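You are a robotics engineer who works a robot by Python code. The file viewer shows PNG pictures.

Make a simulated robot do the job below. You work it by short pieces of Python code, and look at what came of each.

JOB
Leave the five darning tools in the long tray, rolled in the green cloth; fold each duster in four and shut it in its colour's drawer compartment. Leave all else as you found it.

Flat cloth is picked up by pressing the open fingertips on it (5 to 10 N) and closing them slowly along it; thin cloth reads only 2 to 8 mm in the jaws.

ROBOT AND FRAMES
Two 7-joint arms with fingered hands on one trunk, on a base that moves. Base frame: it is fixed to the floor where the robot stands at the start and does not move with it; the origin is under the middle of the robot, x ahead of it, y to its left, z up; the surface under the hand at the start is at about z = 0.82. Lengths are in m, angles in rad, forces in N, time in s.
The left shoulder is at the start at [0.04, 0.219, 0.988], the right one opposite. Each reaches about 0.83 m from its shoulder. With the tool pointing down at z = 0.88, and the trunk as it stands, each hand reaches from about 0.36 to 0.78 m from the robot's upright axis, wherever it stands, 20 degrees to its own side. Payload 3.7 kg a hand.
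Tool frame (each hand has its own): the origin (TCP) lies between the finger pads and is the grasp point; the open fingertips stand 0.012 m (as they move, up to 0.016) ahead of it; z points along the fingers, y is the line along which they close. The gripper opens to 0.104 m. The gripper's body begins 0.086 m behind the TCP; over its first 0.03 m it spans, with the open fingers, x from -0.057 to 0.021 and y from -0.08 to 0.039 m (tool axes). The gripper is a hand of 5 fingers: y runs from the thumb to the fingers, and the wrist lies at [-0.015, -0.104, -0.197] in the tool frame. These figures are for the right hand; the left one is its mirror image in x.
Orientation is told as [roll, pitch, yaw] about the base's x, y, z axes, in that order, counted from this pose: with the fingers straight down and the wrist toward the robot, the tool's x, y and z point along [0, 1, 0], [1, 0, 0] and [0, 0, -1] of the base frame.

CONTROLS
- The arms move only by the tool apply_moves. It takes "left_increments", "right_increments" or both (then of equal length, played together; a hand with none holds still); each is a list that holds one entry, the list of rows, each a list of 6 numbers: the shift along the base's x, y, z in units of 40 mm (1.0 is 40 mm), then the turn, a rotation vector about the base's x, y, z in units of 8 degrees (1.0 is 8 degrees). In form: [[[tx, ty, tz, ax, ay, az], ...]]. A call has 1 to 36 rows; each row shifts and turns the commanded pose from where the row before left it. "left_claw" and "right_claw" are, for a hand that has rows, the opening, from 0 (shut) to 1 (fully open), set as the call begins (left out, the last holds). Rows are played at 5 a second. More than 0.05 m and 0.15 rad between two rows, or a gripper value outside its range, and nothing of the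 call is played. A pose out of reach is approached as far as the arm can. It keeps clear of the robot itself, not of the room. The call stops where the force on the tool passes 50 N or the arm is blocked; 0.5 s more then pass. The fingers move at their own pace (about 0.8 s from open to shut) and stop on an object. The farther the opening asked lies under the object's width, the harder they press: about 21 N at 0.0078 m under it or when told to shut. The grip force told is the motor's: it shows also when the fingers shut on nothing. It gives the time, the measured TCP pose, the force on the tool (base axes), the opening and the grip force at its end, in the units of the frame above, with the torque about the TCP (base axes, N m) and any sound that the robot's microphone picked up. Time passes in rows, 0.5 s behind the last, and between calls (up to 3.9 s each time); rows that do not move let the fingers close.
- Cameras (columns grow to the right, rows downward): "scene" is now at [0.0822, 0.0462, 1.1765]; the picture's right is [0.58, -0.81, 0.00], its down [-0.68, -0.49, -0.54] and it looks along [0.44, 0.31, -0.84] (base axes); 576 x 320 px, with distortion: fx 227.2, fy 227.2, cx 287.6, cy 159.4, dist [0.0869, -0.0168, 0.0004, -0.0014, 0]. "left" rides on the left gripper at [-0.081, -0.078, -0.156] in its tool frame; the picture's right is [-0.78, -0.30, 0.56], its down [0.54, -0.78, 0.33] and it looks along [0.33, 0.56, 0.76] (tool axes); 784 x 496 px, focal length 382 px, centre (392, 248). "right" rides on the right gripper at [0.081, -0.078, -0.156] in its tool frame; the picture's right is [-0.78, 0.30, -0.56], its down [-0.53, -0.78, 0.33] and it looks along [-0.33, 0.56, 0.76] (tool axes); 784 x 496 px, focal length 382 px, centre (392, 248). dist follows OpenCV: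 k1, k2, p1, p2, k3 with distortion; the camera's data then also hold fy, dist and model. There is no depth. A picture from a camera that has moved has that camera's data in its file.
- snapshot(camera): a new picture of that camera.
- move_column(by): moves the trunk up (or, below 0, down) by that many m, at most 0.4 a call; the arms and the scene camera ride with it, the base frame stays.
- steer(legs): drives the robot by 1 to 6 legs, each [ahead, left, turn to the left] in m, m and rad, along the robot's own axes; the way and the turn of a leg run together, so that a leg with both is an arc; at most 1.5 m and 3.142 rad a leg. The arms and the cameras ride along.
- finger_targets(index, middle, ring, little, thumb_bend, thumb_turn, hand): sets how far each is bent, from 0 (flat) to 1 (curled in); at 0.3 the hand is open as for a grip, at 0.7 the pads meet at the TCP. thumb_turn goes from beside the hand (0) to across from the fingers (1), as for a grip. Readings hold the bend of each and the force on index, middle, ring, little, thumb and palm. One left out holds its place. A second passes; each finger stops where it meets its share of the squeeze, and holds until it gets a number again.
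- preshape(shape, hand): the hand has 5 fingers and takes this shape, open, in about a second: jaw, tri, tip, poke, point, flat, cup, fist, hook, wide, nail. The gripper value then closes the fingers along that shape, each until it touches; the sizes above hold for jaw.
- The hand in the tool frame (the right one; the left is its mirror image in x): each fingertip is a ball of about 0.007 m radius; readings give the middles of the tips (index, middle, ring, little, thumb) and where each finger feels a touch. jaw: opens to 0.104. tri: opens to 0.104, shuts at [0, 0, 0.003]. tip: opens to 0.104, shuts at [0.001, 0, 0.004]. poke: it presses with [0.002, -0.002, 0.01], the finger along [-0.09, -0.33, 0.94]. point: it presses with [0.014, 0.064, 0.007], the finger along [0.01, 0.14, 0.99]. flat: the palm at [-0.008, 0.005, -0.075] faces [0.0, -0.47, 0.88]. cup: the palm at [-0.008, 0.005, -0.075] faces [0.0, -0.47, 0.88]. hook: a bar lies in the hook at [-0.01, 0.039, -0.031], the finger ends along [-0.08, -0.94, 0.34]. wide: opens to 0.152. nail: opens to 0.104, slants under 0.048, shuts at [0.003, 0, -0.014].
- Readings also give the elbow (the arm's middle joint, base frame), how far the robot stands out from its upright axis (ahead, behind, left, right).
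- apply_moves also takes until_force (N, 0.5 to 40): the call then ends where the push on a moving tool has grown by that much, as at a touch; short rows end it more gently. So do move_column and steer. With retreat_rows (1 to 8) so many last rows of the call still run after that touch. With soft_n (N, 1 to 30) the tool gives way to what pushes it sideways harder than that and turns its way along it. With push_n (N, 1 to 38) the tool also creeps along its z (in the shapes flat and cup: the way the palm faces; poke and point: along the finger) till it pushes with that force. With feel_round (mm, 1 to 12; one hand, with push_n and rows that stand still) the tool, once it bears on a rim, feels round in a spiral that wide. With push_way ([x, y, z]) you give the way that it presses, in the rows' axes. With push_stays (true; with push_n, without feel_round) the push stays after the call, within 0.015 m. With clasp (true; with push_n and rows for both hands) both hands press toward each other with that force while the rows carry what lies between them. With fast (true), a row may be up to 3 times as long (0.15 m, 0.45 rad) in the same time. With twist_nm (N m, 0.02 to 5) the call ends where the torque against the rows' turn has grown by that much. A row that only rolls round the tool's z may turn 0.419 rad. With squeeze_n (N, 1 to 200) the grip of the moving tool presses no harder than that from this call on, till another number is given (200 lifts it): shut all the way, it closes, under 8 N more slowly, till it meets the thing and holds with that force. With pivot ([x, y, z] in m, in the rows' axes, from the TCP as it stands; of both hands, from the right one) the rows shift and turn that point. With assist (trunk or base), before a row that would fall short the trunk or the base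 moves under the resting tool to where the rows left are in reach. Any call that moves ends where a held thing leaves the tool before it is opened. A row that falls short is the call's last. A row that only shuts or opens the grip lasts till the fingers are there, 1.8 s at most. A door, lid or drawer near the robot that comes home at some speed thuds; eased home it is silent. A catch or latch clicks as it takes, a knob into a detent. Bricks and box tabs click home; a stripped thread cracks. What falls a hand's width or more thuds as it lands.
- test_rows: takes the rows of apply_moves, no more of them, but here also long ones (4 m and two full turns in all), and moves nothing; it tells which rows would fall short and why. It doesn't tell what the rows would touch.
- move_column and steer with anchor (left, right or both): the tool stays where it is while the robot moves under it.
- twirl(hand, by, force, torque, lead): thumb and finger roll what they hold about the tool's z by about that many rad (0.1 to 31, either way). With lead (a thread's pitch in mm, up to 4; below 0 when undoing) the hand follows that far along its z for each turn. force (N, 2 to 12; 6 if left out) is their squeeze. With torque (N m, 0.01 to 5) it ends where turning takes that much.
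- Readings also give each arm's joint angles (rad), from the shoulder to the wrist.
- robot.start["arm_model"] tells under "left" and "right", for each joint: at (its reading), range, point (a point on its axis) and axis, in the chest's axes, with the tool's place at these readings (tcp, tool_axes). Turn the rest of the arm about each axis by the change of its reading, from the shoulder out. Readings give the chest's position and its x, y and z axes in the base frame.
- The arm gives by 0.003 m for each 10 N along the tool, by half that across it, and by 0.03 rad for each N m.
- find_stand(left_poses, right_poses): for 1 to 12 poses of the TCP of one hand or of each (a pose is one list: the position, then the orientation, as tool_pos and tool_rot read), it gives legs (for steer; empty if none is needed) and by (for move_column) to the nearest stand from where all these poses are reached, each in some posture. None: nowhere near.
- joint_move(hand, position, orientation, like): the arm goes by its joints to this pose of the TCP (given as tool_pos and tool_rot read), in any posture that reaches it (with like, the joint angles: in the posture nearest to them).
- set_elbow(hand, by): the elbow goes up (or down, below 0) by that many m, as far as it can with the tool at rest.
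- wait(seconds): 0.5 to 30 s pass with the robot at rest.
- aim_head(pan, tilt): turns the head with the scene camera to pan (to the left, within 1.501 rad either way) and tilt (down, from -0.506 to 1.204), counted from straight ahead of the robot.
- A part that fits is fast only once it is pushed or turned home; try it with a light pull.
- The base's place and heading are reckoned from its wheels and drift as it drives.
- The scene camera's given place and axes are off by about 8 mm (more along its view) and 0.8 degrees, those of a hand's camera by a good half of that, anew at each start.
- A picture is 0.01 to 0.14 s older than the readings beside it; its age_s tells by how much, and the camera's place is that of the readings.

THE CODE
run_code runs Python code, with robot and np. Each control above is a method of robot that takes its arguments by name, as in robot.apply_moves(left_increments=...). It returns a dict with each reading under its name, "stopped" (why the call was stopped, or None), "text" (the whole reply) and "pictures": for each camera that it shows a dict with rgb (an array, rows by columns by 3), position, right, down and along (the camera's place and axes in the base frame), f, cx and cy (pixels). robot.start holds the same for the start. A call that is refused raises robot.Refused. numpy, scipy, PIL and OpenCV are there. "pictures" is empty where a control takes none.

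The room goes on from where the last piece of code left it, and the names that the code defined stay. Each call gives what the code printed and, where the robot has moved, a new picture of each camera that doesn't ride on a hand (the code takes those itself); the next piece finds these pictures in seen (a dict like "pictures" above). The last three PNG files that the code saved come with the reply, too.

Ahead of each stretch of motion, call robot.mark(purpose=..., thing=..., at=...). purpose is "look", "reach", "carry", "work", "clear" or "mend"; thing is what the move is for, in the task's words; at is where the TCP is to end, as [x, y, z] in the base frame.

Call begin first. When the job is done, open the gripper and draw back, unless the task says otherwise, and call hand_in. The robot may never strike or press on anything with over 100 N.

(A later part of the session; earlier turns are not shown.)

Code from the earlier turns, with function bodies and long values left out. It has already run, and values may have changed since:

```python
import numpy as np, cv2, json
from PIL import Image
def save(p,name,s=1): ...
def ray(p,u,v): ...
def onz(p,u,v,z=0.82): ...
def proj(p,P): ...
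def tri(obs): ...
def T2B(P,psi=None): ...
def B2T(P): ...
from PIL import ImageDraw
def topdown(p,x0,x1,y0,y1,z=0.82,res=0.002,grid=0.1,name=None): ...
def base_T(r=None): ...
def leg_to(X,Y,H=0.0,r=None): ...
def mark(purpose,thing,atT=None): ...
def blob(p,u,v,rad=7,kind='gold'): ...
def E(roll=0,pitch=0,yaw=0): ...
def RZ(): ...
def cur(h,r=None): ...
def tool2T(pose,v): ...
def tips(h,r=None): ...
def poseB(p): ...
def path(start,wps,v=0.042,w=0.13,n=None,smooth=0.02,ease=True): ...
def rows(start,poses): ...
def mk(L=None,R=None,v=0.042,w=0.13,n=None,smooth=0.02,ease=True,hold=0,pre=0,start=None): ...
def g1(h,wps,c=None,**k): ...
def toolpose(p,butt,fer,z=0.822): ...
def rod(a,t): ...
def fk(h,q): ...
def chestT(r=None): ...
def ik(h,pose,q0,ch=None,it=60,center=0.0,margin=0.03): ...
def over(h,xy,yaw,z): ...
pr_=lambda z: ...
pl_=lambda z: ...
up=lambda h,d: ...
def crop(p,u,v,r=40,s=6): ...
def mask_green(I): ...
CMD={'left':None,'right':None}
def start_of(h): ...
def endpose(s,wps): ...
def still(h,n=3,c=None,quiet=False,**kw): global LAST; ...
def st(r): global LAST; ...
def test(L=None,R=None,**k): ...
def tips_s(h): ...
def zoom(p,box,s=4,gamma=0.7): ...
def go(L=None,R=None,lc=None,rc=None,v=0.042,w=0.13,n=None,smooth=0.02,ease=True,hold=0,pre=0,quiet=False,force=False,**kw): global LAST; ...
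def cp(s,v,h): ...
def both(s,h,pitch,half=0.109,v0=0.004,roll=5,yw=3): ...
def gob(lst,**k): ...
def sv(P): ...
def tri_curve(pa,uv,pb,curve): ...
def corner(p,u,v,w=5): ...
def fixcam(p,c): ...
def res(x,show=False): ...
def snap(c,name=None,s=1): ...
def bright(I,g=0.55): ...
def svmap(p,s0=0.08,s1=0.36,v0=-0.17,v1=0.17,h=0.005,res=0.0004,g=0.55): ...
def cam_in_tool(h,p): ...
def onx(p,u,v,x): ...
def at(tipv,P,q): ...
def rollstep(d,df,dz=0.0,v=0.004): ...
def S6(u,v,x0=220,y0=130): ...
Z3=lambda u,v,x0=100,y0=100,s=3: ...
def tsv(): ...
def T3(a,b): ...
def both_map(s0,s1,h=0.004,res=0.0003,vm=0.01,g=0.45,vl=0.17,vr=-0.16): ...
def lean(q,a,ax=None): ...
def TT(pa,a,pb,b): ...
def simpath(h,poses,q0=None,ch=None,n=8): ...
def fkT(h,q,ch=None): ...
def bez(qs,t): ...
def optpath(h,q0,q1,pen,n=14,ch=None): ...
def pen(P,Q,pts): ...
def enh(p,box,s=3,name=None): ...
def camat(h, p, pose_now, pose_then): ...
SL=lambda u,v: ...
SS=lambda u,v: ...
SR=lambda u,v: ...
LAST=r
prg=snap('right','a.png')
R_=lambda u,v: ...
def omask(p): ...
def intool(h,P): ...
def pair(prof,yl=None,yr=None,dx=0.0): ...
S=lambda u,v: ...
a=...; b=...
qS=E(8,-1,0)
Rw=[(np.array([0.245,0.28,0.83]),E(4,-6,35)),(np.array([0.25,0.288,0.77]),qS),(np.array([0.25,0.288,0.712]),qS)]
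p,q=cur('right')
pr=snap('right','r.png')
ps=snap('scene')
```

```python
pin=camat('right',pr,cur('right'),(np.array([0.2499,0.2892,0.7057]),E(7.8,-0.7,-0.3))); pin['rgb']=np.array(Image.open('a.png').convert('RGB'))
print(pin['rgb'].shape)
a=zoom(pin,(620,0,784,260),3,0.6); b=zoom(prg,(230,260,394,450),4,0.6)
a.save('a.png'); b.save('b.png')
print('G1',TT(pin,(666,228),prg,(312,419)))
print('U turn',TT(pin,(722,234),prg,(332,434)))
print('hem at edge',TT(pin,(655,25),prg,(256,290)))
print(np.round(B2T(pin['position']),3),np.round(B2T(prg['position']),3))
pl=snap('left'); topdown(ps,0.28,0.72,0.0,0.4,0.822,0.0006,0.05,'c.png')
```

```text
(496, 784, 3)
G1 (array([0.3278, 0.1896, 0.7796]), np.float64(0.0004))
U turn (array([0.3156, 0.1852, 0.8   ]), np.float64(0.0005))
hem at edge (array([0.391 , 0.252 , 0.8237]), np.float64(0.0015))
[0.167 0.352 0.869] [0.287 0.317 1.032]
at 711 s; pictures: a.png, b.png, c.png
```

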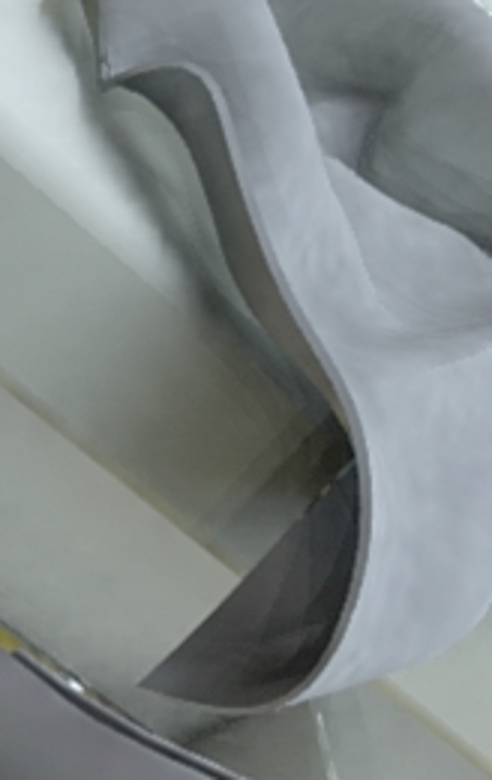

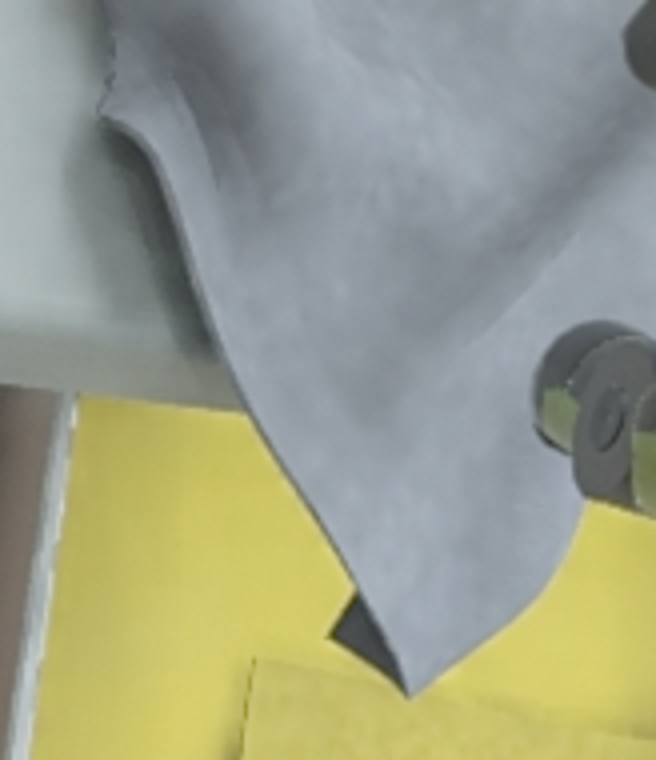

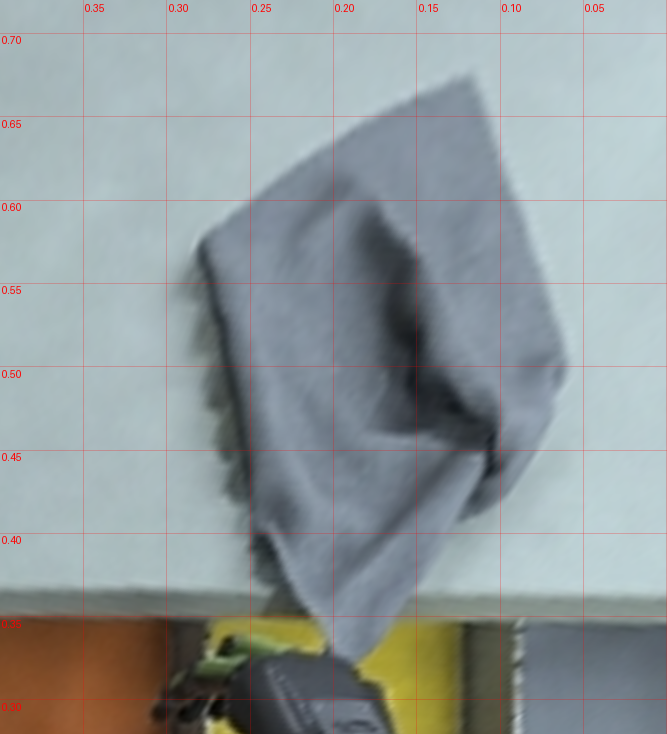

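```python
P_=lambda u,v:(620+u/3-0.33,v/3-0.33); G_=lambda u,v:(230+u/4-0.38,260+v/4-0.38)
cg=[G_(*x) for x in[(103,112),(140,140),(175,220),(210,330),(245,410),(300,495),(355,585),(408,697)]]
prev=None;s=0
for uv in[(290,703),(335,640),(358,560),(362,470),(345,400),(300,320),(255,230),(222,120),(195,70),(110,80)]:
    P,e=tri_curve(pin,P_(*uv),prg,cg); s+=0 if prev is None else np.linalg.norm(P-prev); prev=P; print(uv,np.round(P,4),e,round(s,3))
print(LAST['right_joint angles'])
for qq in[E(0,-50,-50),E(0,-55,-40),E(-15,-50,-40),E(0,-45,-30)]:
    q,e,pts=ik('right',(np.array([0.335,0.19,0.822]),qq),LAST['right_joint angles'],it=80); print(np.round(q,2),round(e,3),np.round(pts[3],2),np.round(pts[5],2))
```

```text
(290, 703) [0.3163 0.1849 0.7981] 0.0001 0
(335, 640) [0.3176 0.1925 0.8086] 0.0001 0.013
(358, 560) [0.3227 0.2006 0.8167] 0.0001 0.026
(362, 470) [0.3294 0.2092 0.8232] 0.0 0.038
(345, 400) [0.3361 0.2163 0.8262] 0.0 0.048
(300, 320) [0.3461 0.2249 0.8272] 0.0001 0.062
(255, 230) [0.3589 0.2336 0.8285] 0.0001 0.077
(222, 120) [0.3749 0.2427 0.832 ] 0.0 0.096
(195, 70) [0.3837 0.2478 0.8326] 0.0 0.106
(110, 80) [0.3923 0.2514 0.8234] 0.0006 0.119
[-0.531, 0.888, 0.183, 2.241, 0.55, -0.878, 0.527]
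[-0.18  0.21  0.02  1.85 -1.22 -0.92  1.41] 0.0 [-0.11  0.34  0.86] [0.18 0.35 0.87]
[-0.04 -0.36  0.67  1.84 -0.76  0.03  0.5 ] 0.0 [-0.07  0.51  0.87] [0.16 0.32 0.85]
[-0.15  0.23 -0.03  1.82 -1.25 -1.    1.27] 0.0 [-0.1   0.34  0.86] [0.19 0.36 0.87]
[-0.29  0.18  0.29  1.95 -0.62 -0.43  0.86] 0.0 [-0.14  0.35  0.86] [0.14 0.28 0.89]
at 711 s; pictures: none, as the robot has not moved
```

```python
qH=E(0,-43,-42)
th=np.array([0,-0.024,0.003])
Rw=[at(th,[0.262,0.262,0.815],E(0,-32,-28)),at(th,[0.296,0.228,0.803],qH),at(th,[0.324,0.201,0.801],qH)]
simpath('right',Rw)
mark('reach','grey duster',Rw[-1][0])
CMD['right']=None
go(R=Rw[:2],rc=0.33,v=0.02,w=0.12,smooth=0.01,hold=1)
pr=snap('right','r.png'); print(LAST['right_fingertips'],np.round(tips('right'),3),B2T(LAST['right_elbow']))
```

```text
[0.279 0.253 0.83 ] [-0.44  0.24  0.17  2.26 -0.38 -0.81  0.71] 0.0 elbow [-0.19  0.33  0.88]
[0.308 0.218 0.822] [-0.29 -0.    0.21  2.04 -0.94 -0.65  0.99] 0.0 elbow [-0.14  0.4   0.86]
[0.336 0.191 0.82 ] [-0.21  0.15  0.18  1.94 -0.88 -0.71  1.06] 0.0 elbow [-0.12  0.36  0.86]
t=713.9 stop=None
 l T[0.4586 0.919  0.9599] e[  0.  -10.1 -34.7] F[0.3 0.9 0.1] w=0.0467 g=0.0 ff=[0.0, 0.0, 0.0, 0.0, 0.0, 0.0]
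 r T[0.3078 0.2201 0.8217] e[ -0.1 -42.9 -42.3] F[ 0.1  0.1 -0.1] w=0.0340 g=0.0 ff=[0.1, 0.1, 0.1, 0.1, 0.1, 0.0]
[[0.0059, 0.0236, 0.0037], [-0.0109, 0.0241, 0.0044], [-0.0271, 0.0253, 0.0019], [-0.0422, 0.0271, -0.0113], [-0.0001, -0.026, 0.0037]] [[0.326 0.211 0.835]
 [0.316 0.198 0.835]
 [0.304 0.187 0.838]
 [0.288 0.181 0.848]
 [0.295 0.231 0.801]] [-0.1513  0.3661  0.8653]
at 714 s; pictures: scene, r.png
```

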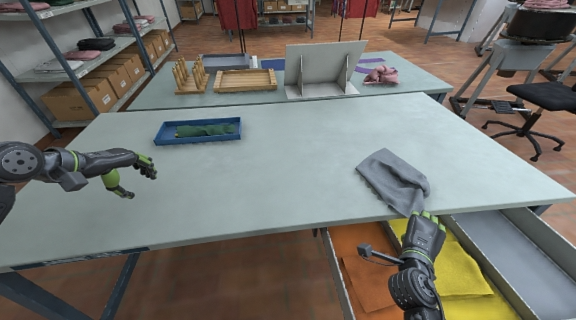

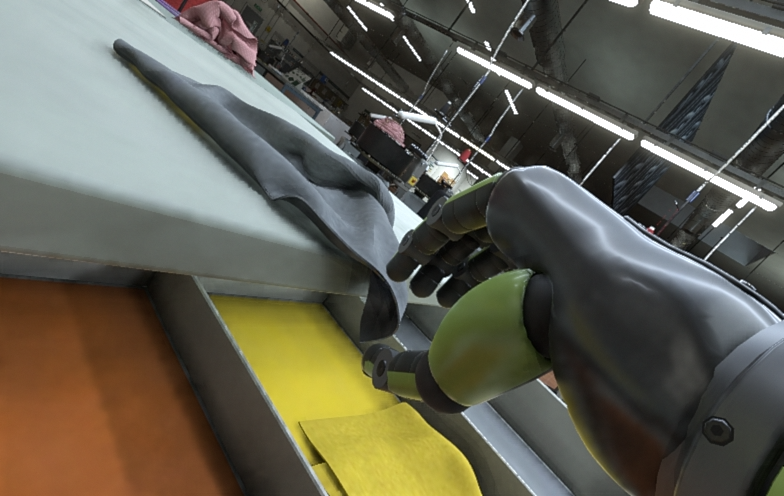

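```python
I=zoom(pr,(320,230,440,390),6,0.55); D=ImageDraw.Draw(I)
def dot(P,c):
    u,v=proj(pr,T2B(P)[None])[0]; x,y=(u-320+0.5)*6,(v-230+0.5)*6; D.ellipse([x-4,y-4,x+4,y+4],fill=c)
for P in[[0.3278,0.1896,0.7796],[0.3163,0.1849,0.7981],[0.3176,0.1925,0.8086],[0.3227,0.2006,0.8167],[0.3294,0.2092,0.8232]]: dot(P,'red')
for P in[[0.31,0.215,0.802],[0.324,0.201,0.801],[0.333,0.192,0.812]]: dot(P,'lime')
I.save('a.png')
```

```text
at 714 s; pictures: a.png
```

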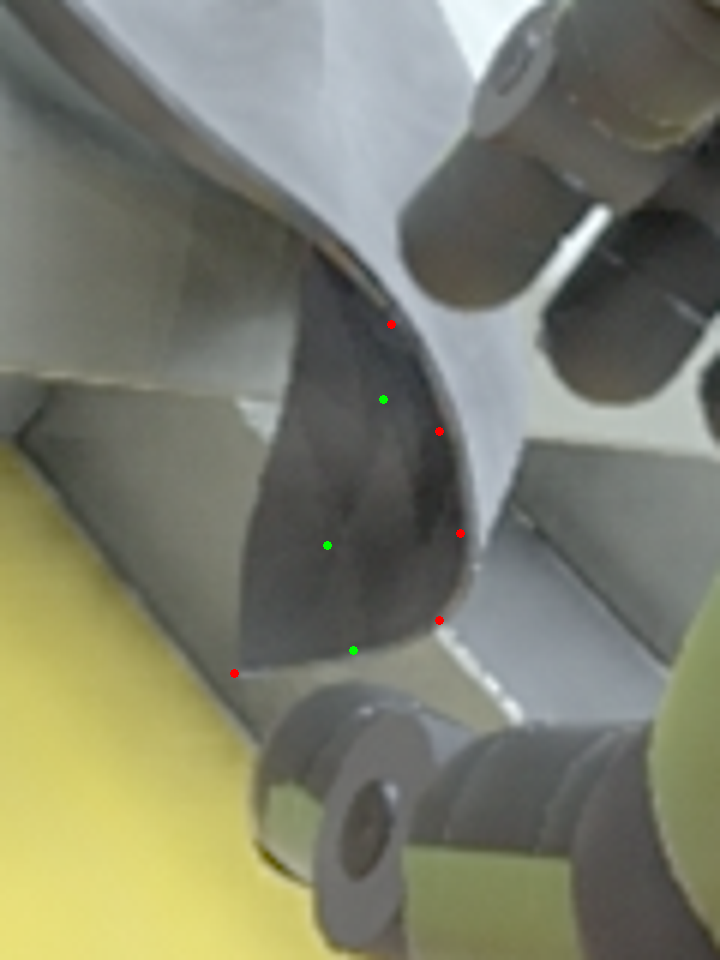

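```python
th=np.array(LAST['right_fingertips'][4]); CMD['right']=None
go(R=[at(th,[0.323,0.200,0.802],qH)],v=0.011,quiet=True)
pr=snap('right'); a=zoom(pr,(320,230,460,390),4,0.55)
mark('work','grey duster',[0.45,0.55,1.2])
still('right',7,c=0,squeeze_n=7.6)
pr=snap('right'); b=zoom(pr,(320,230,460,390),4,0.55)
Image.fromarray(np.hstack([np.array(a),np.array(b)])).save('a.png')
p,q=cur('right')
go(R=[(p+[0.0,0.02,0.075],E(0,-35,-30))],v=0.02,hold=1)
pr=snap('right','r.png'); ps=snap('scene'); zoom(ps,(340,130,480,250),6,0.7).save('b.png')
```

```text
t=717.6 stop=None
 l T[0.4587 0.9187 0.9598] e[  0.  -10.  -34.7] F[ 0.2 -0.1 -0. ] w=0.0467 g=0.1 ff=[0.1, 0.0, 0.0, 0.0, 0.0, 0.1]
 r T[0.3354 0.1888 0.8219] e[ -0.2 -42.7 -41.6] F[-0.1  0.1 -0. ] w=0.0000 g=7.5 ff=[0.0, 0.0, 0.0, 0.1, 0.0, 0.1]
t=719.2 stop=None
 l T[0.4588 0.9183 0.9598] e[  0.  -10.  -34.7] F[ 0.1 -0.4 -0.4] w=0.0467 g=0.0 ff=[0.0, 0.0, 0.0, 0.0, 0.1, 0.0]
 r T[0.3363 0.2082 0.8961] e[ -0.3 -35.1 -29.7] F[-0.  -0.1  0.1] w=0.0000 g=7.7 ff=[0.0, 0.0, 0.0, 0.0, 0.1, 0.0]
at 719 s; pictures: scene, a.png, r.png, b.png
```

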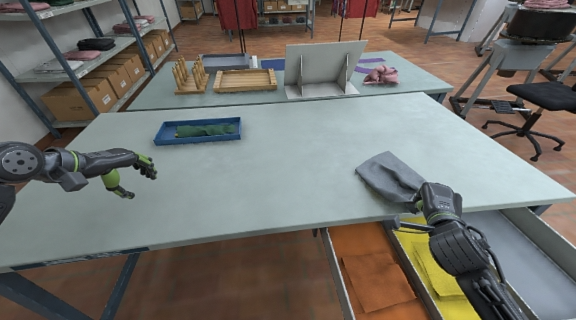

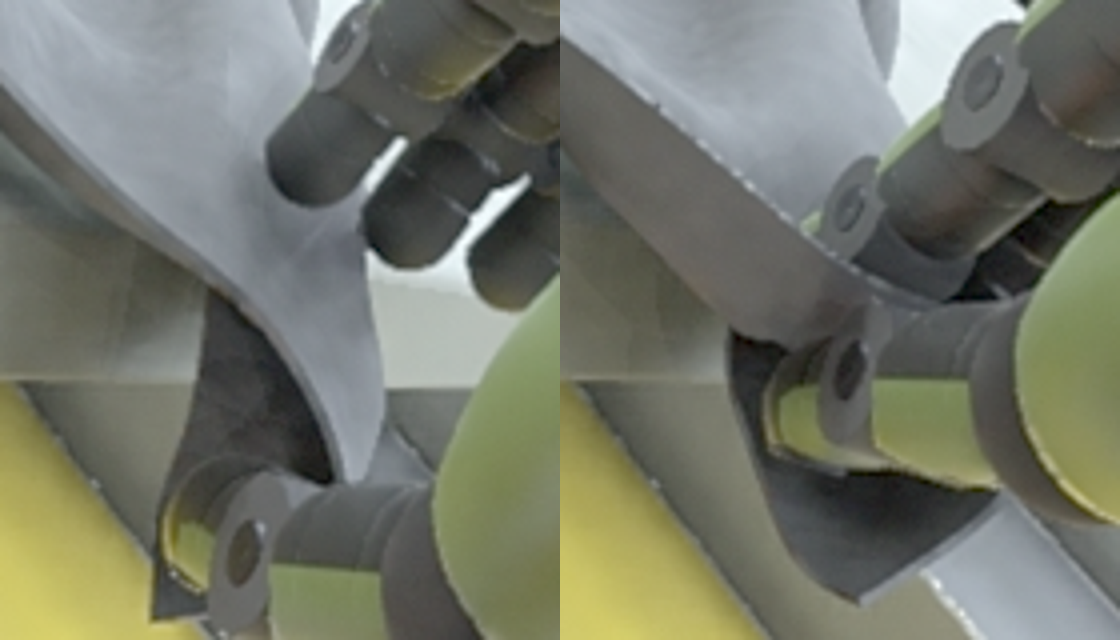

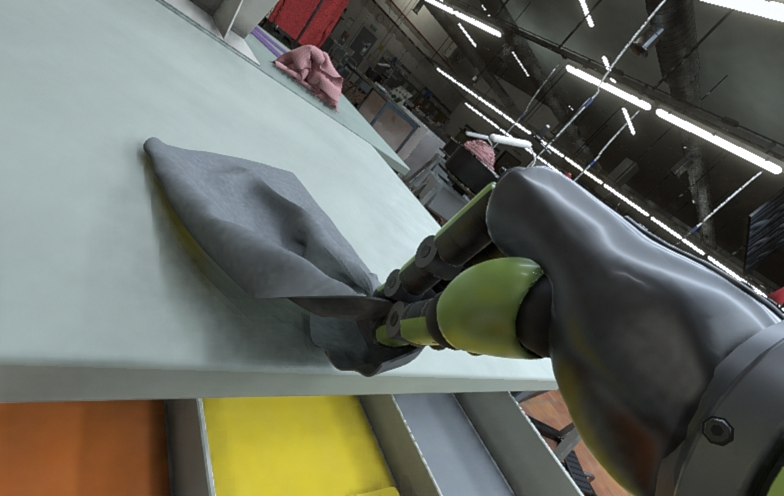

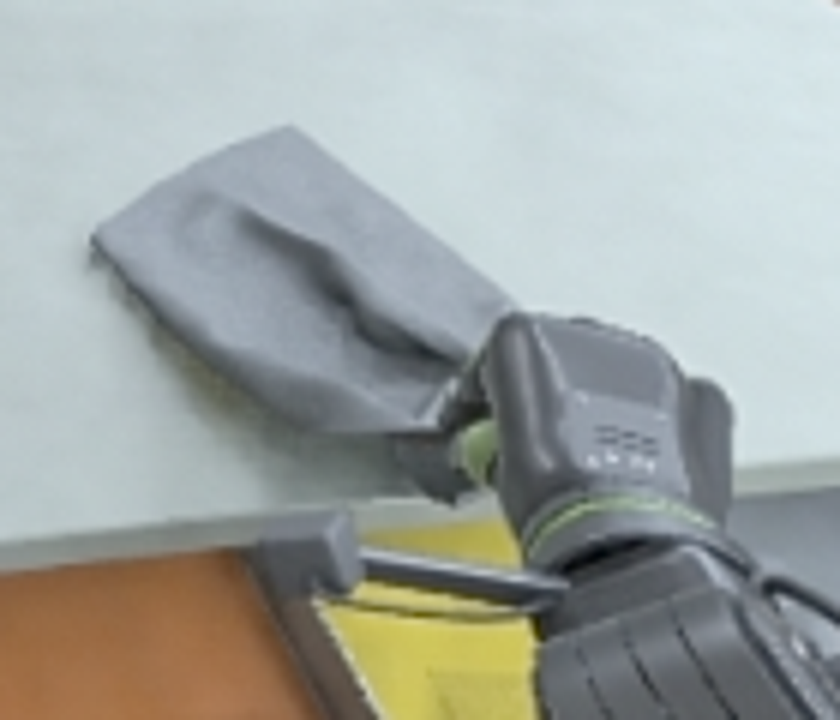

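```python
Rw=[(np.array([0.40,0.36,1.05]),E(0,-30,-15)),(np.array([0.46,0.53,1.19]),E(0,-25,0))]
Lw=[(np.array([0.41,0.80,0.975]),E(-62,0,12))]
simpath('right',Rw); simpath('left',Lw)
go(L=Lw,R=Rw,lc=0.5,v=0.032,hold=4)
pl=snap('left','l.png'); pr=snap('right','r.png'); ps=snap('scene'); zoom(ps,(230,60,390,250),5,0.7).save('a.png'); print(LAST['right_joint angles'])
```

```text
[0.4  0.36 1.05] [ 0.54  0.49 -0.23  2.3   0.03 -1.68  0.57] 0.0 elbow [0.09 0.26 0.94]
[0.46 0.53 1.19] [ 1.22  0.17 -0.52  1.84  0.23 -1.87  0.57] 0.0 elbow [0.23 0.36 1.08]
[0.41  0.8   0.975] [ 0.28  0.65 -0.14  1.94  1.11 -0.9   0.93] 0.0 elbow [0.02 1.04 0.93]
t=724.1 stop=None
 l T[0.4096 0.7992 0.9741] e[-61.9   0.2  11.8] F[ 0.1 -0.1 -0. ] w=0.0515 g=0.1 ff=[0.0, 0.1, 0.0, 0.0, 0.0, 0.1]
 r T[0.4594 0.53   1.1884] e[  0.1 -25.    0.3] F[ 0.   0.1 -0.1] w=0.0000 g=7.9 ff=[0.0, 0.0, 0.0, 0.1, 0.1, 0.1]
[1.25, 0.234, -0.571, 1.855, 0.302, -1.854, 0.637]
at 725 s; pictures: scene, l.png, r.png, a.png
```

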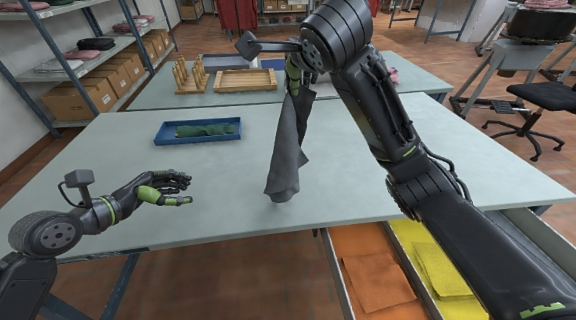

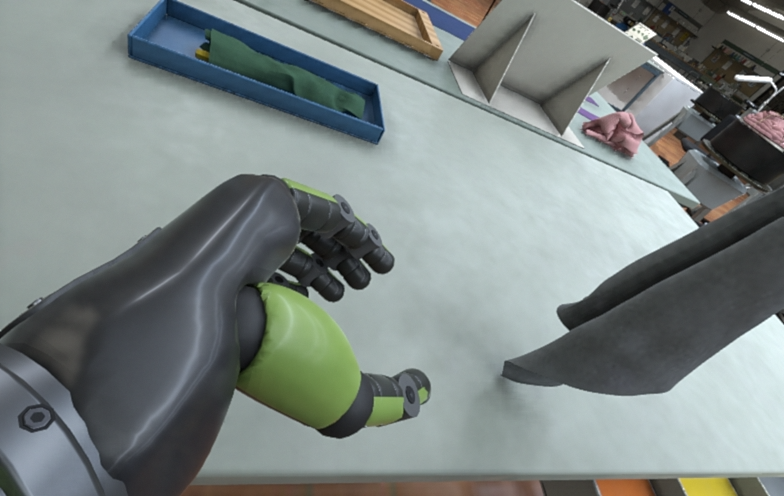

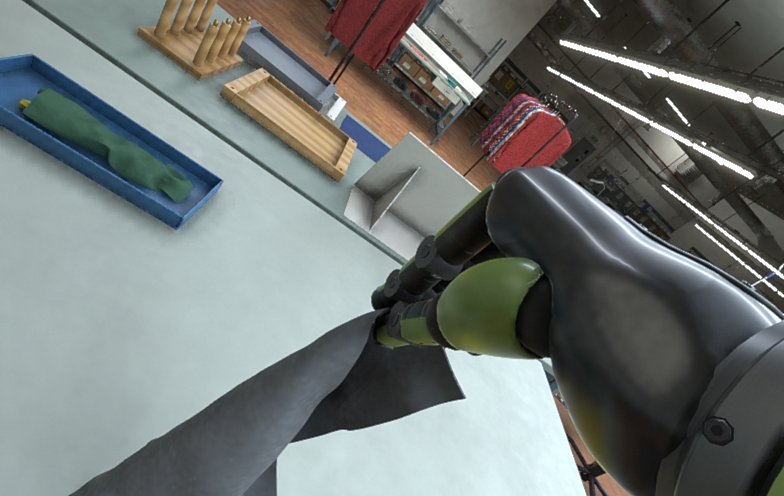

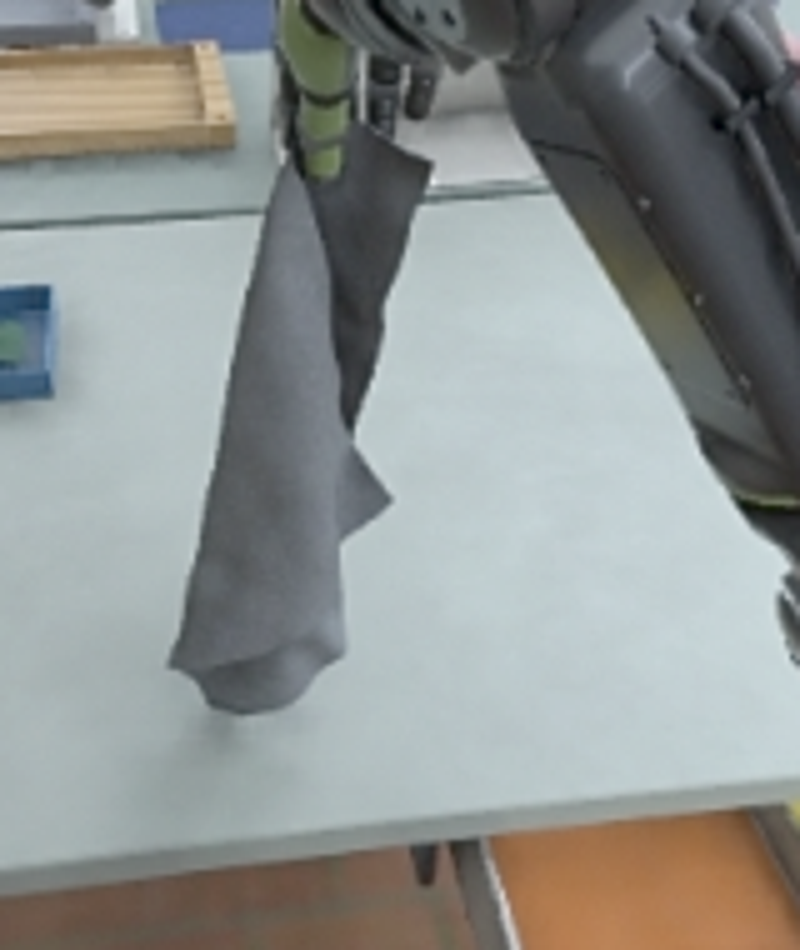

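```python
for P in([0.42,0.50,1.19],[0.42,0.40,1.19],[0.36,0.45,1.19]):
  for pit,yaw in[(-25,-60),(-10,-90),(-25,-90),(0,-120),(-20,-120),(0,-150)]:
    q=np.array(LAST['right_joint angles'])
    for t in np.linspace(0.1,1,10): q,e,pts=ik('right',(cur('right')[0]*(1-t)+np.array(P)*t,E(0,-25*(1-t)+pit*t,yaw*t)),q,it=20)
    print(P,pit,yaw,np.round(q,2),round(e,3),np.round(pts[3],2))
o,d=ray(ps,308.2,159.6); o=B2T(o); d=B2T(d)
for z in(0.93,0.95,0.97,0.99):
    P=o+d*(z-o[2])/d[2]; print(np.round(P,3),round(np.linalg.norm(P-cur('right')[0]),3),np.round(proj(pr,T2B(P)[None])[0]),np.round(proj(pl,T2B(P)[None])[0]))
zoom(pl,(480,170,784,420),3,0.5).save('a.png'); zoom(pr,(60,280,480,496),2,0.5).save('b.png')
```

```text
[0.42, 0.5, 1.19] -25 -60 [ 2.38  0.04 -2.19  1.45  1.55 -1.83  2.06] 0.0 [0.15 0.41 1.39]
[0.42, 0.5, 1.19] -10 -90 [ 2.3  -0.12 -2.37  0.91  1.98 -1.98  2.12] 0.006 [0.17 0.46 1.37]
[0.42, 0.5, 1.19] -25 -90 [ 2.27 -0.29 -2.54  0.87  1.95 -1.98  2.06] 0.027 [0.17 0.51 1.35]
[0.42, 0.5, 1.19] 0 -120 [ 2.07 -0.25 -2.42  0.25  2.1  -1.98  2.26] 0.131 [0.2 0.5 1.3]
[0.42, 0.5, 1.19] -20 -120 [ 1.95 -0.37 -2.48  0.06  1.85 -1.98  2.04] 0.191 [0.2  0.54 1.26]
[0.42, 0.5, 1.19] 0 -150 [ 2.15 -0.1  -2.3   0.46  2.38 -1.98  2.97] 0.149 [0.2  0.46 1.33]
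[0.42, 0.4, 1.19] -25 -60 [ 2.39  0.34 -2.18  1.65  1.37 -1.82  2.02] 0.0 [0.14 0.32 1.38]
[0.42, 0.4, 1.19] -10 -90 [ 2.33  0.17 -2.3   1.16  1.79 -1.96  2.12] 0.0 [0.17 0.37 1.38]
[0.42, 0.4, 1.19] -25 -90 [ 2.33  0.02 -2.45  1.17  1.75 -1.98  2.13] 0.002 [0.17 0.41 1.38]
[0.42, 0.4, 1.19] 0 -120 [ 2.26  0.04 -2.54  0.75  2.23 -1.98  2.32] 0.047 [0.18 0.41 1.36]
[0.42, 0.4, 1.19] -20 -120 [ 1.92 -0.22 -2.4   0.12  1.51 -1.98  1.85] 0.158 [0.22 0.49 1.26]
[0.42, 0.4, 1.19] 0 -150 [ 1.93 -0.15 -2.45  0.06  2.13 -1.98  2.44] 0.193 [0.22 0.47 1.26]
[0.36, 0.45, 1.19] -25 -60 [ 2.53  0.21 -2.21  1.8   1.6  -1.82  2.19] 0.0 [0.12 0.36 1.42]
[0.36, 0.45, 1.19] -10 -90 [ 2.47  0.11 -2.31  1.39  2.   -1.95  2.31] 0.0 [0.13 0.39 1.41]
[0.36, 0.45, 1.19] -25 -90 [ 2.48 -0.07 -2.46  1.38  1.98 -1.98  2.29] 0.001 [0.13 0.44 1.41]
[0.36, 0.45, 1.19] 0 -120 [ 2.45  0.04 -2.52  1.12  2.39 -1.98  2.57] 0.013 [0.14 0.41 1.4 ]
[0.36, 0.45, 1.19] -20 -120 [ 2.31 -0.18 -2.54  0.87  2.3  -1.98  2.41] 0.14 [0.17 0.48 1.37]
[0.36, 0.45, 1.19] 0 -150 [ 2.32  0.02 -2.54  0.84  2.64 -1.98  2.97] 0.098 [0.17 0.41 1.38]
[0.521 0.473 0.93 ] 0.272 [276. 442.] [627. 287.]
[0.498 0.479 0.95 ] 0.247 [274. 455.] [650. 294.]
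[0.475 0.485 0.97 ] 0.223 [271. 471.] [678. 302.]
[0.452 0.492 0.99 ] 0.202 [267. 491.] [712. 311.]
at 725 s; pictures: a.png, b.png
```

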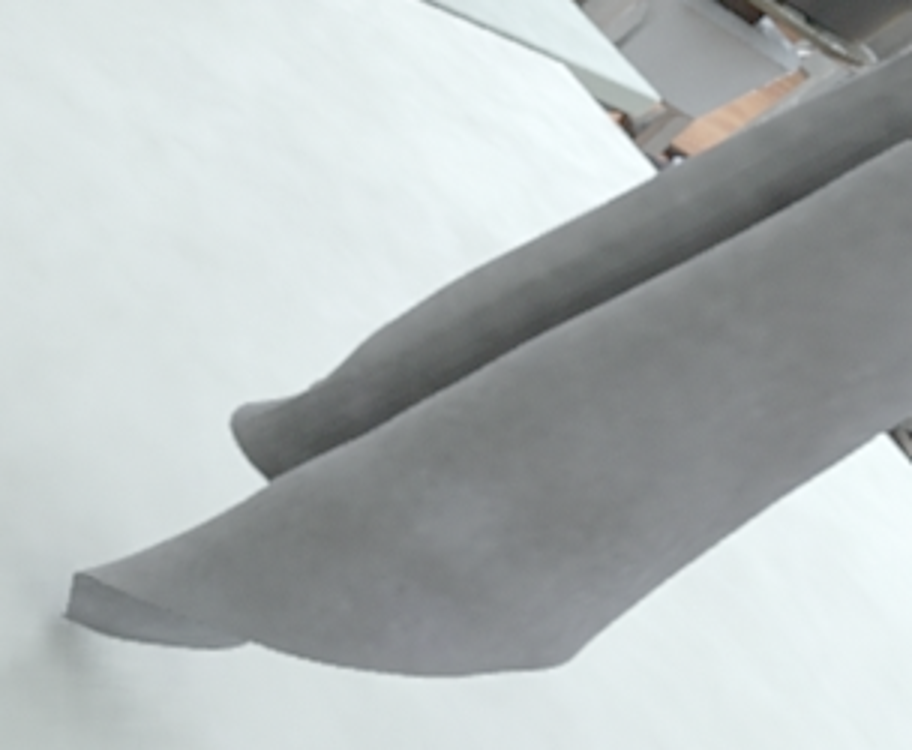

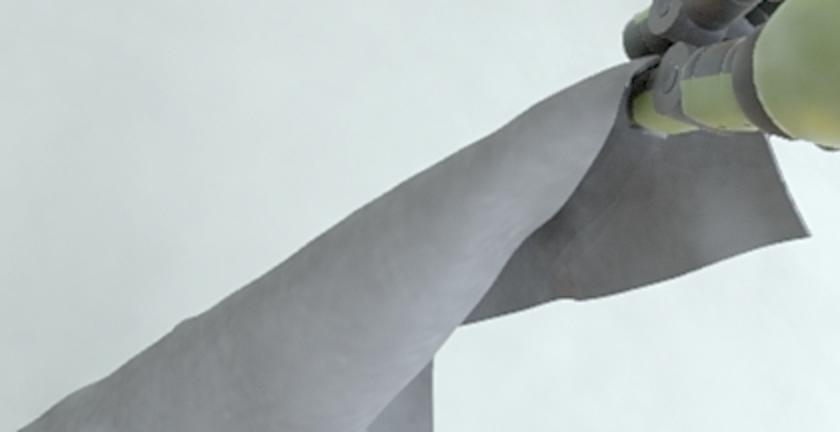

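```python
Rw=[(np.array([0.40,0.57,1.21]),E(0,-22,112))]
simpath('right',Rw)
go(R=Rw,w=0.11,hold=5)
pl=snap('left','l.png'); pr=snap('right','r.png'); ps=snap('scene'); zoom(ps,(200,70,340,270),5,0.6).save('a.png'); print(LAST['right_joint angles'])
```

```text
[0.4  0.57 1.21] [ 1.59  0.2  -0.6   0.77  1.92 -1.94 -1.04] 0.0 elbow [0.24 0.36 1.19]
t=732.3 stop=None
 l T[0.4097 0.7991 0.9741] e[-61.9   0.2  11.8] F[ 0.1 -0.1  0. ] w=0.0515 g=0.1 ff=[0.0, 0.1, 0.0, 0.0, 0.0, 0.0]
 r T[0.4013 0.57   1.2089] e[ -0.  -22.3 112. ] F[-0.1 -0.1 -0.6] w=0.0000 g=7.8 ff=[0.0, 0.1, 0.1, 0.1, 0.0, 0.0]
[1.595, 0.213, -0.62, 0.773, 1.948, -1.929, -1.04]
at 733 s; pictures: scene, l.png, r.png, a.png
```

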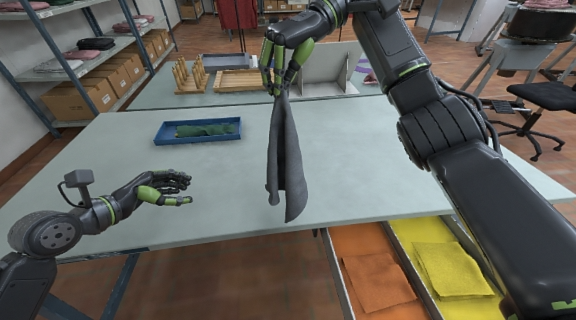

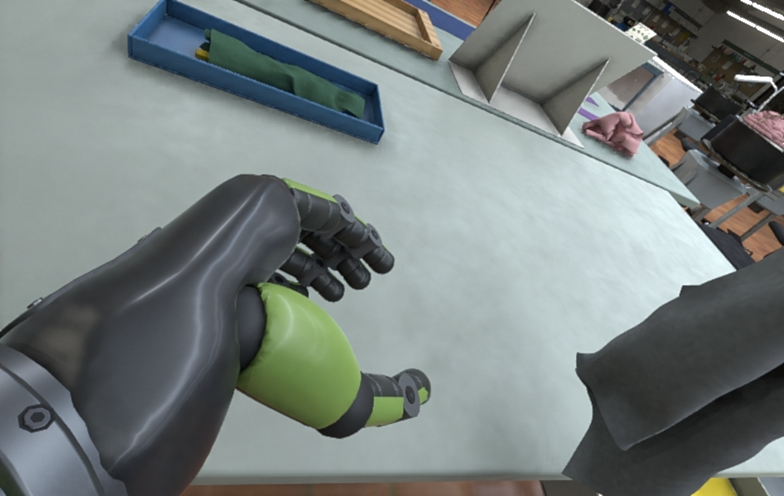

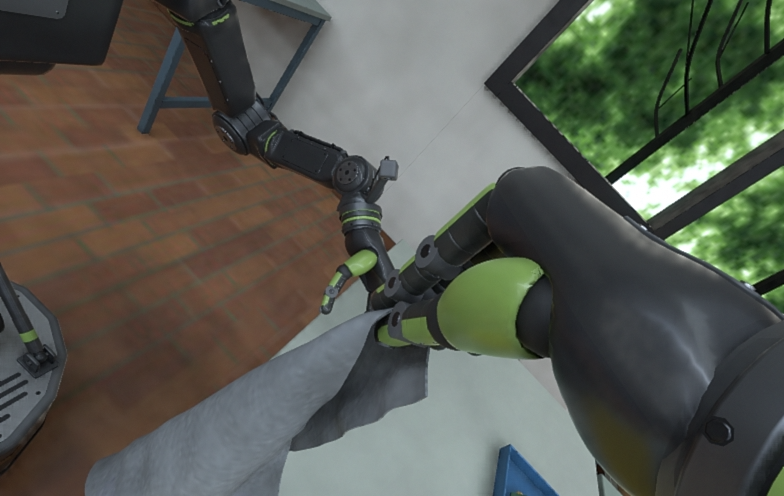

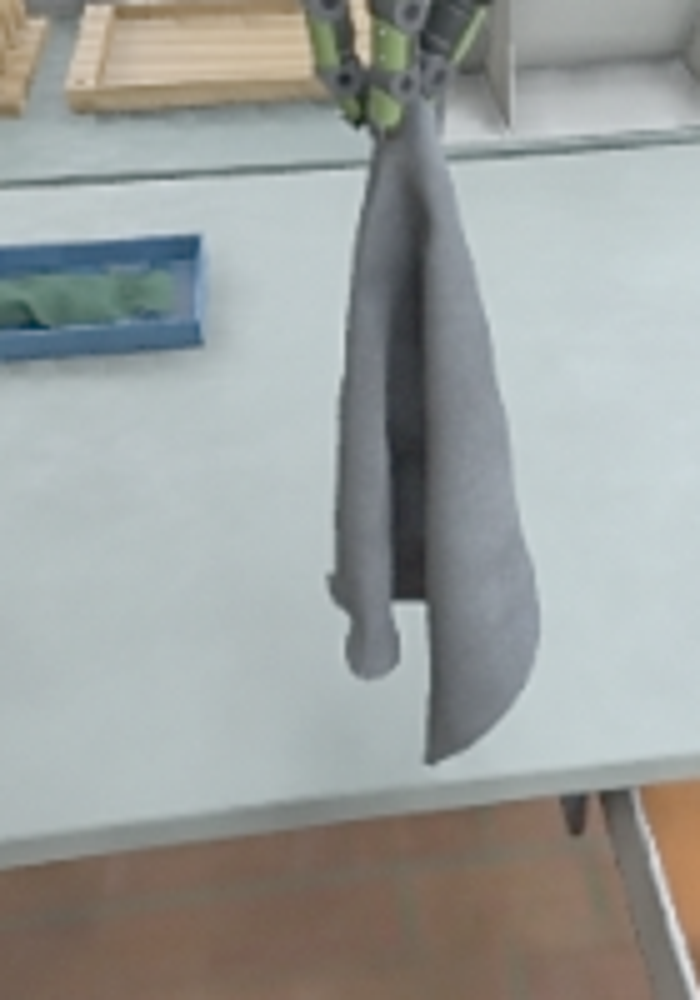

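```python
pl=snap('left'); ps=snap('scene')
zoom(pl,(540,240,784,496),4,0.5).save('a.png'); zoom(ps,(250,150,320,230),12,0.6).save('b.png')
S=lambda u,v:(200+u/5-0.4,70+v/5-0.4); A=cur('right')[0]
for n,a,b in[('corner',(577,353),(328,578)),('fold end',(622,449),(372,680)),('GO',(563,472),(429,765))]:
    P,e=TT(pl,a,ps,S(*b)); print(n,P,e,round(np.linalg.norm(P-A),3))
```

```text
corner [0.4279 0.6119 0.9351] 0.0 0.278
fold end [0.3628 0.5955 0.9252] 0.0012 0.287
GO [0.3661 0.5668 0.8412] 0.0018 0.369
at 734 s; pictures: a.png, b.png
```

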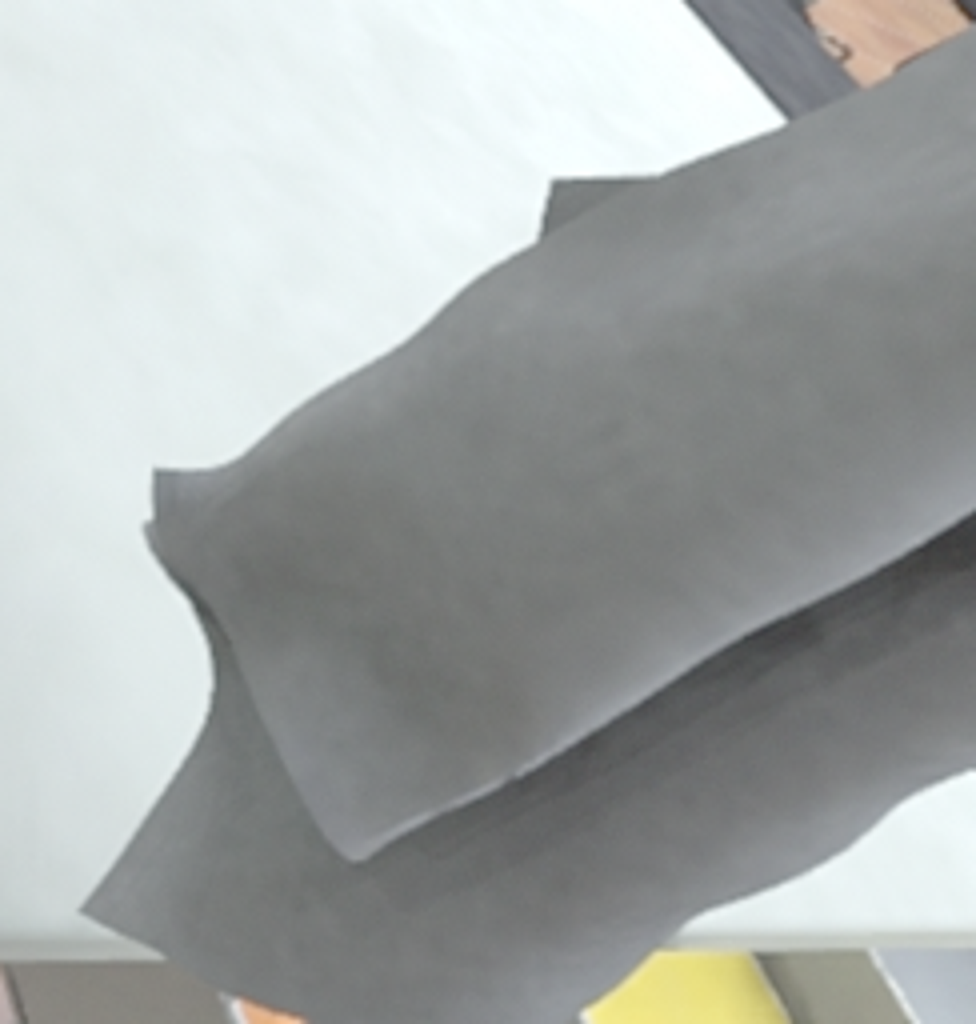

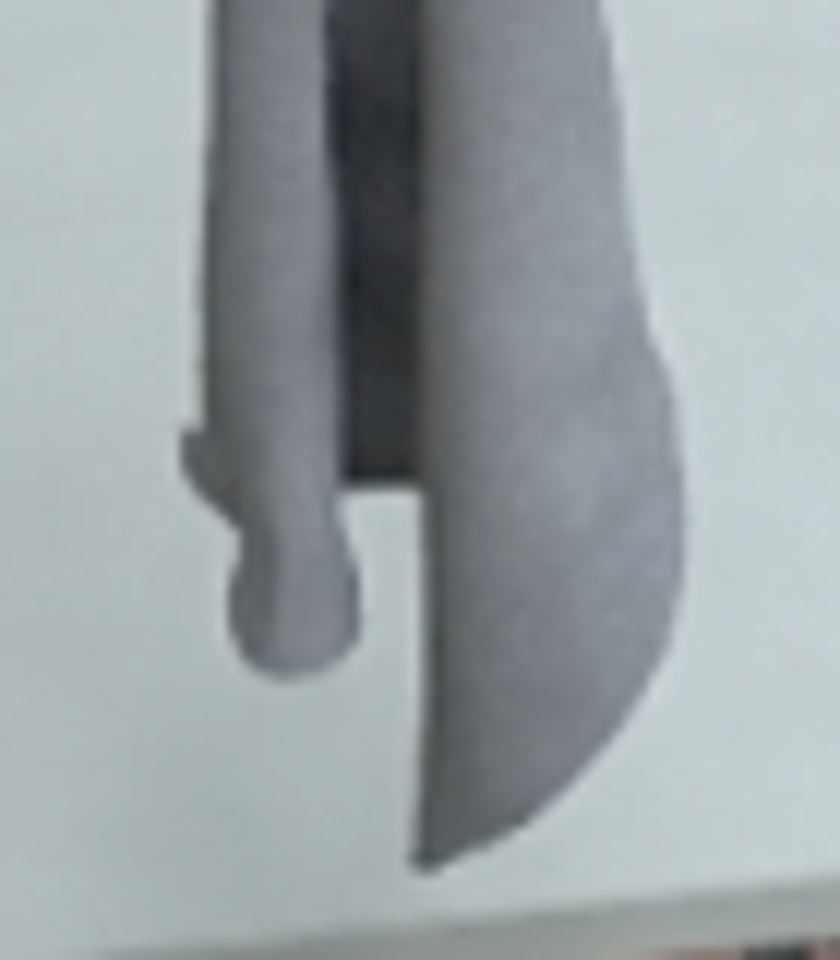

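```python
for P,qq in[([0.34,0.57,1.21],E(0,-15,135)),([0.32,0.57,1.2],E(0,-10,145)),([0.33,0.55,1.2],E(0,-5,145)),([0.30,0.55,1.19],E(0,0,155))]:
    q,e,pts=ik('right',(np.array(P),qq),LAST['right_joint angles'],it=80); print(P,np.round(q,2),round(e,3), robot.test_rows(**mk(None,[(np.array(P),qq)],0.03,0.11,None,0.02,True,0,0))['text'].split('\n')[0][:110])
for yaw in(0,-20,-40):
    q,e,pts=ik('left',(np.array([0.34,0.61,0.935]),E(-72,0,yaw)),LAST['left_joint angles'],it=80); print(yaw,np.round(q,2),round(e,3))
```

```text
[0.34, 0.57, 1.21] [ 1.8   0.27 -1.22  0.85  2.47 -1.98 -1.3 ] 0.003 every row is in reach
[0.32, 0.57, 1.2] [ 1.87  0.27 -1.39  0.94  2.55 -1.98 -1.44] 0.01 every row is in reach
[0.33, 0.55, 1.2] [ 1.94  0.3  -1.5   0.95  2.55 -1.98 -1.52] 0.011 every row is in reach
[0.3, 0.55, 1.19] [ 1.98  0.34 -1.52  1.16  2.54 -1.98 -1.58] 0.001 every row is in reach
0 [ 0.2   0.36 -0.45  2.    0.9  -0.73  0.96] 0.0
-20 [ 0.4   0.39 -0.47  1.73  1.49 -0.91  0.47] 0.0
-40 [ 0.62  0.32 -0.53  1.39  1.78 -1.24  0.14] 0.0
at 734 s; pictures: scene
```

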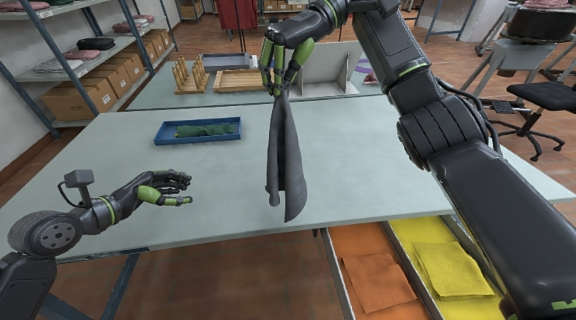

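```python
mark('reach','grey duster',[0.31,0.60,0.935])
go(L=[(np.array([0.345,0.705,0.95]),E(-72,0,-20))],R=[(np.array([0.31,0.56,1.2]),E(0,-4,150))],w=0.09,v=0.025,lc=0.4,hold=6)
pl=snap('left','l.png'); ps=snap('scene'); zoom(ps,(220,150,340,290),7,0.6).save('a.png')
```

```text
t=737.8 stop=None
 l T[0.3442 0.7049 0.9484] e[-72.2   0.6 -20.3] F[-0.2 -0.2  0.2] w=0.0420 g=0.1 ff=[0.1, 0.0, 0.1, 0.1, 0.0, 0.0]
 r T[0.3117 0.559  1.2007] e[  0.1  -4.1 150.1] F[ 0.2 -0.  -0.4] w=0.0000 g=7.7 ff=[0.0, 0.0, 0.0, 0.1, 0.0, 0.1]
at 738 s; pictures: scene, l.png, a.png
```

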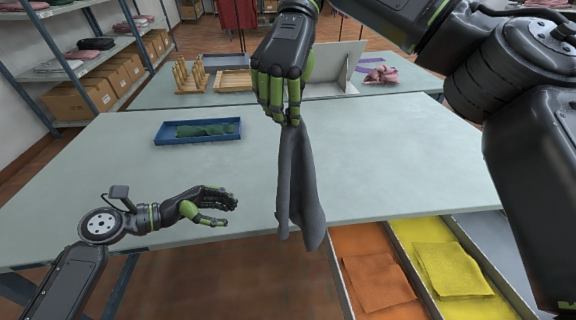

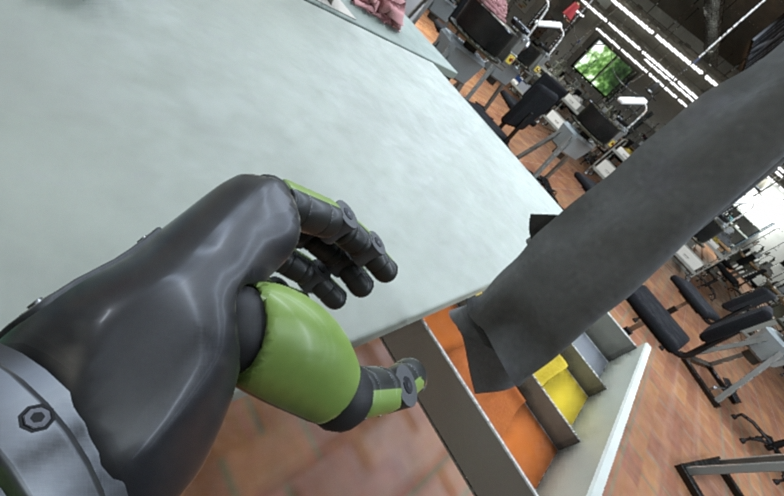

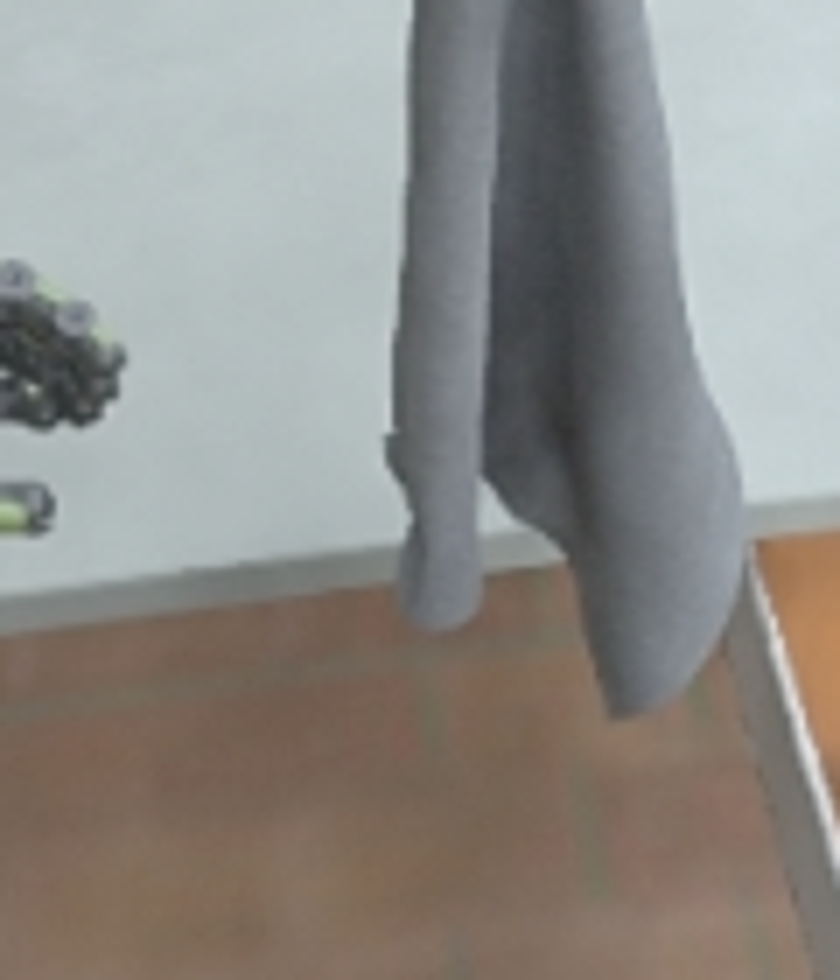

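```python
pl=snap('left'); ps=snap('scene')
zoom(pl,(420,190,620,410),5,0.5).save('a.png'); zoom(ps,(260,190,330,260),12,0.6).save('b.png')
```

```text
at 740 s; pictures: a.png, b.png
```

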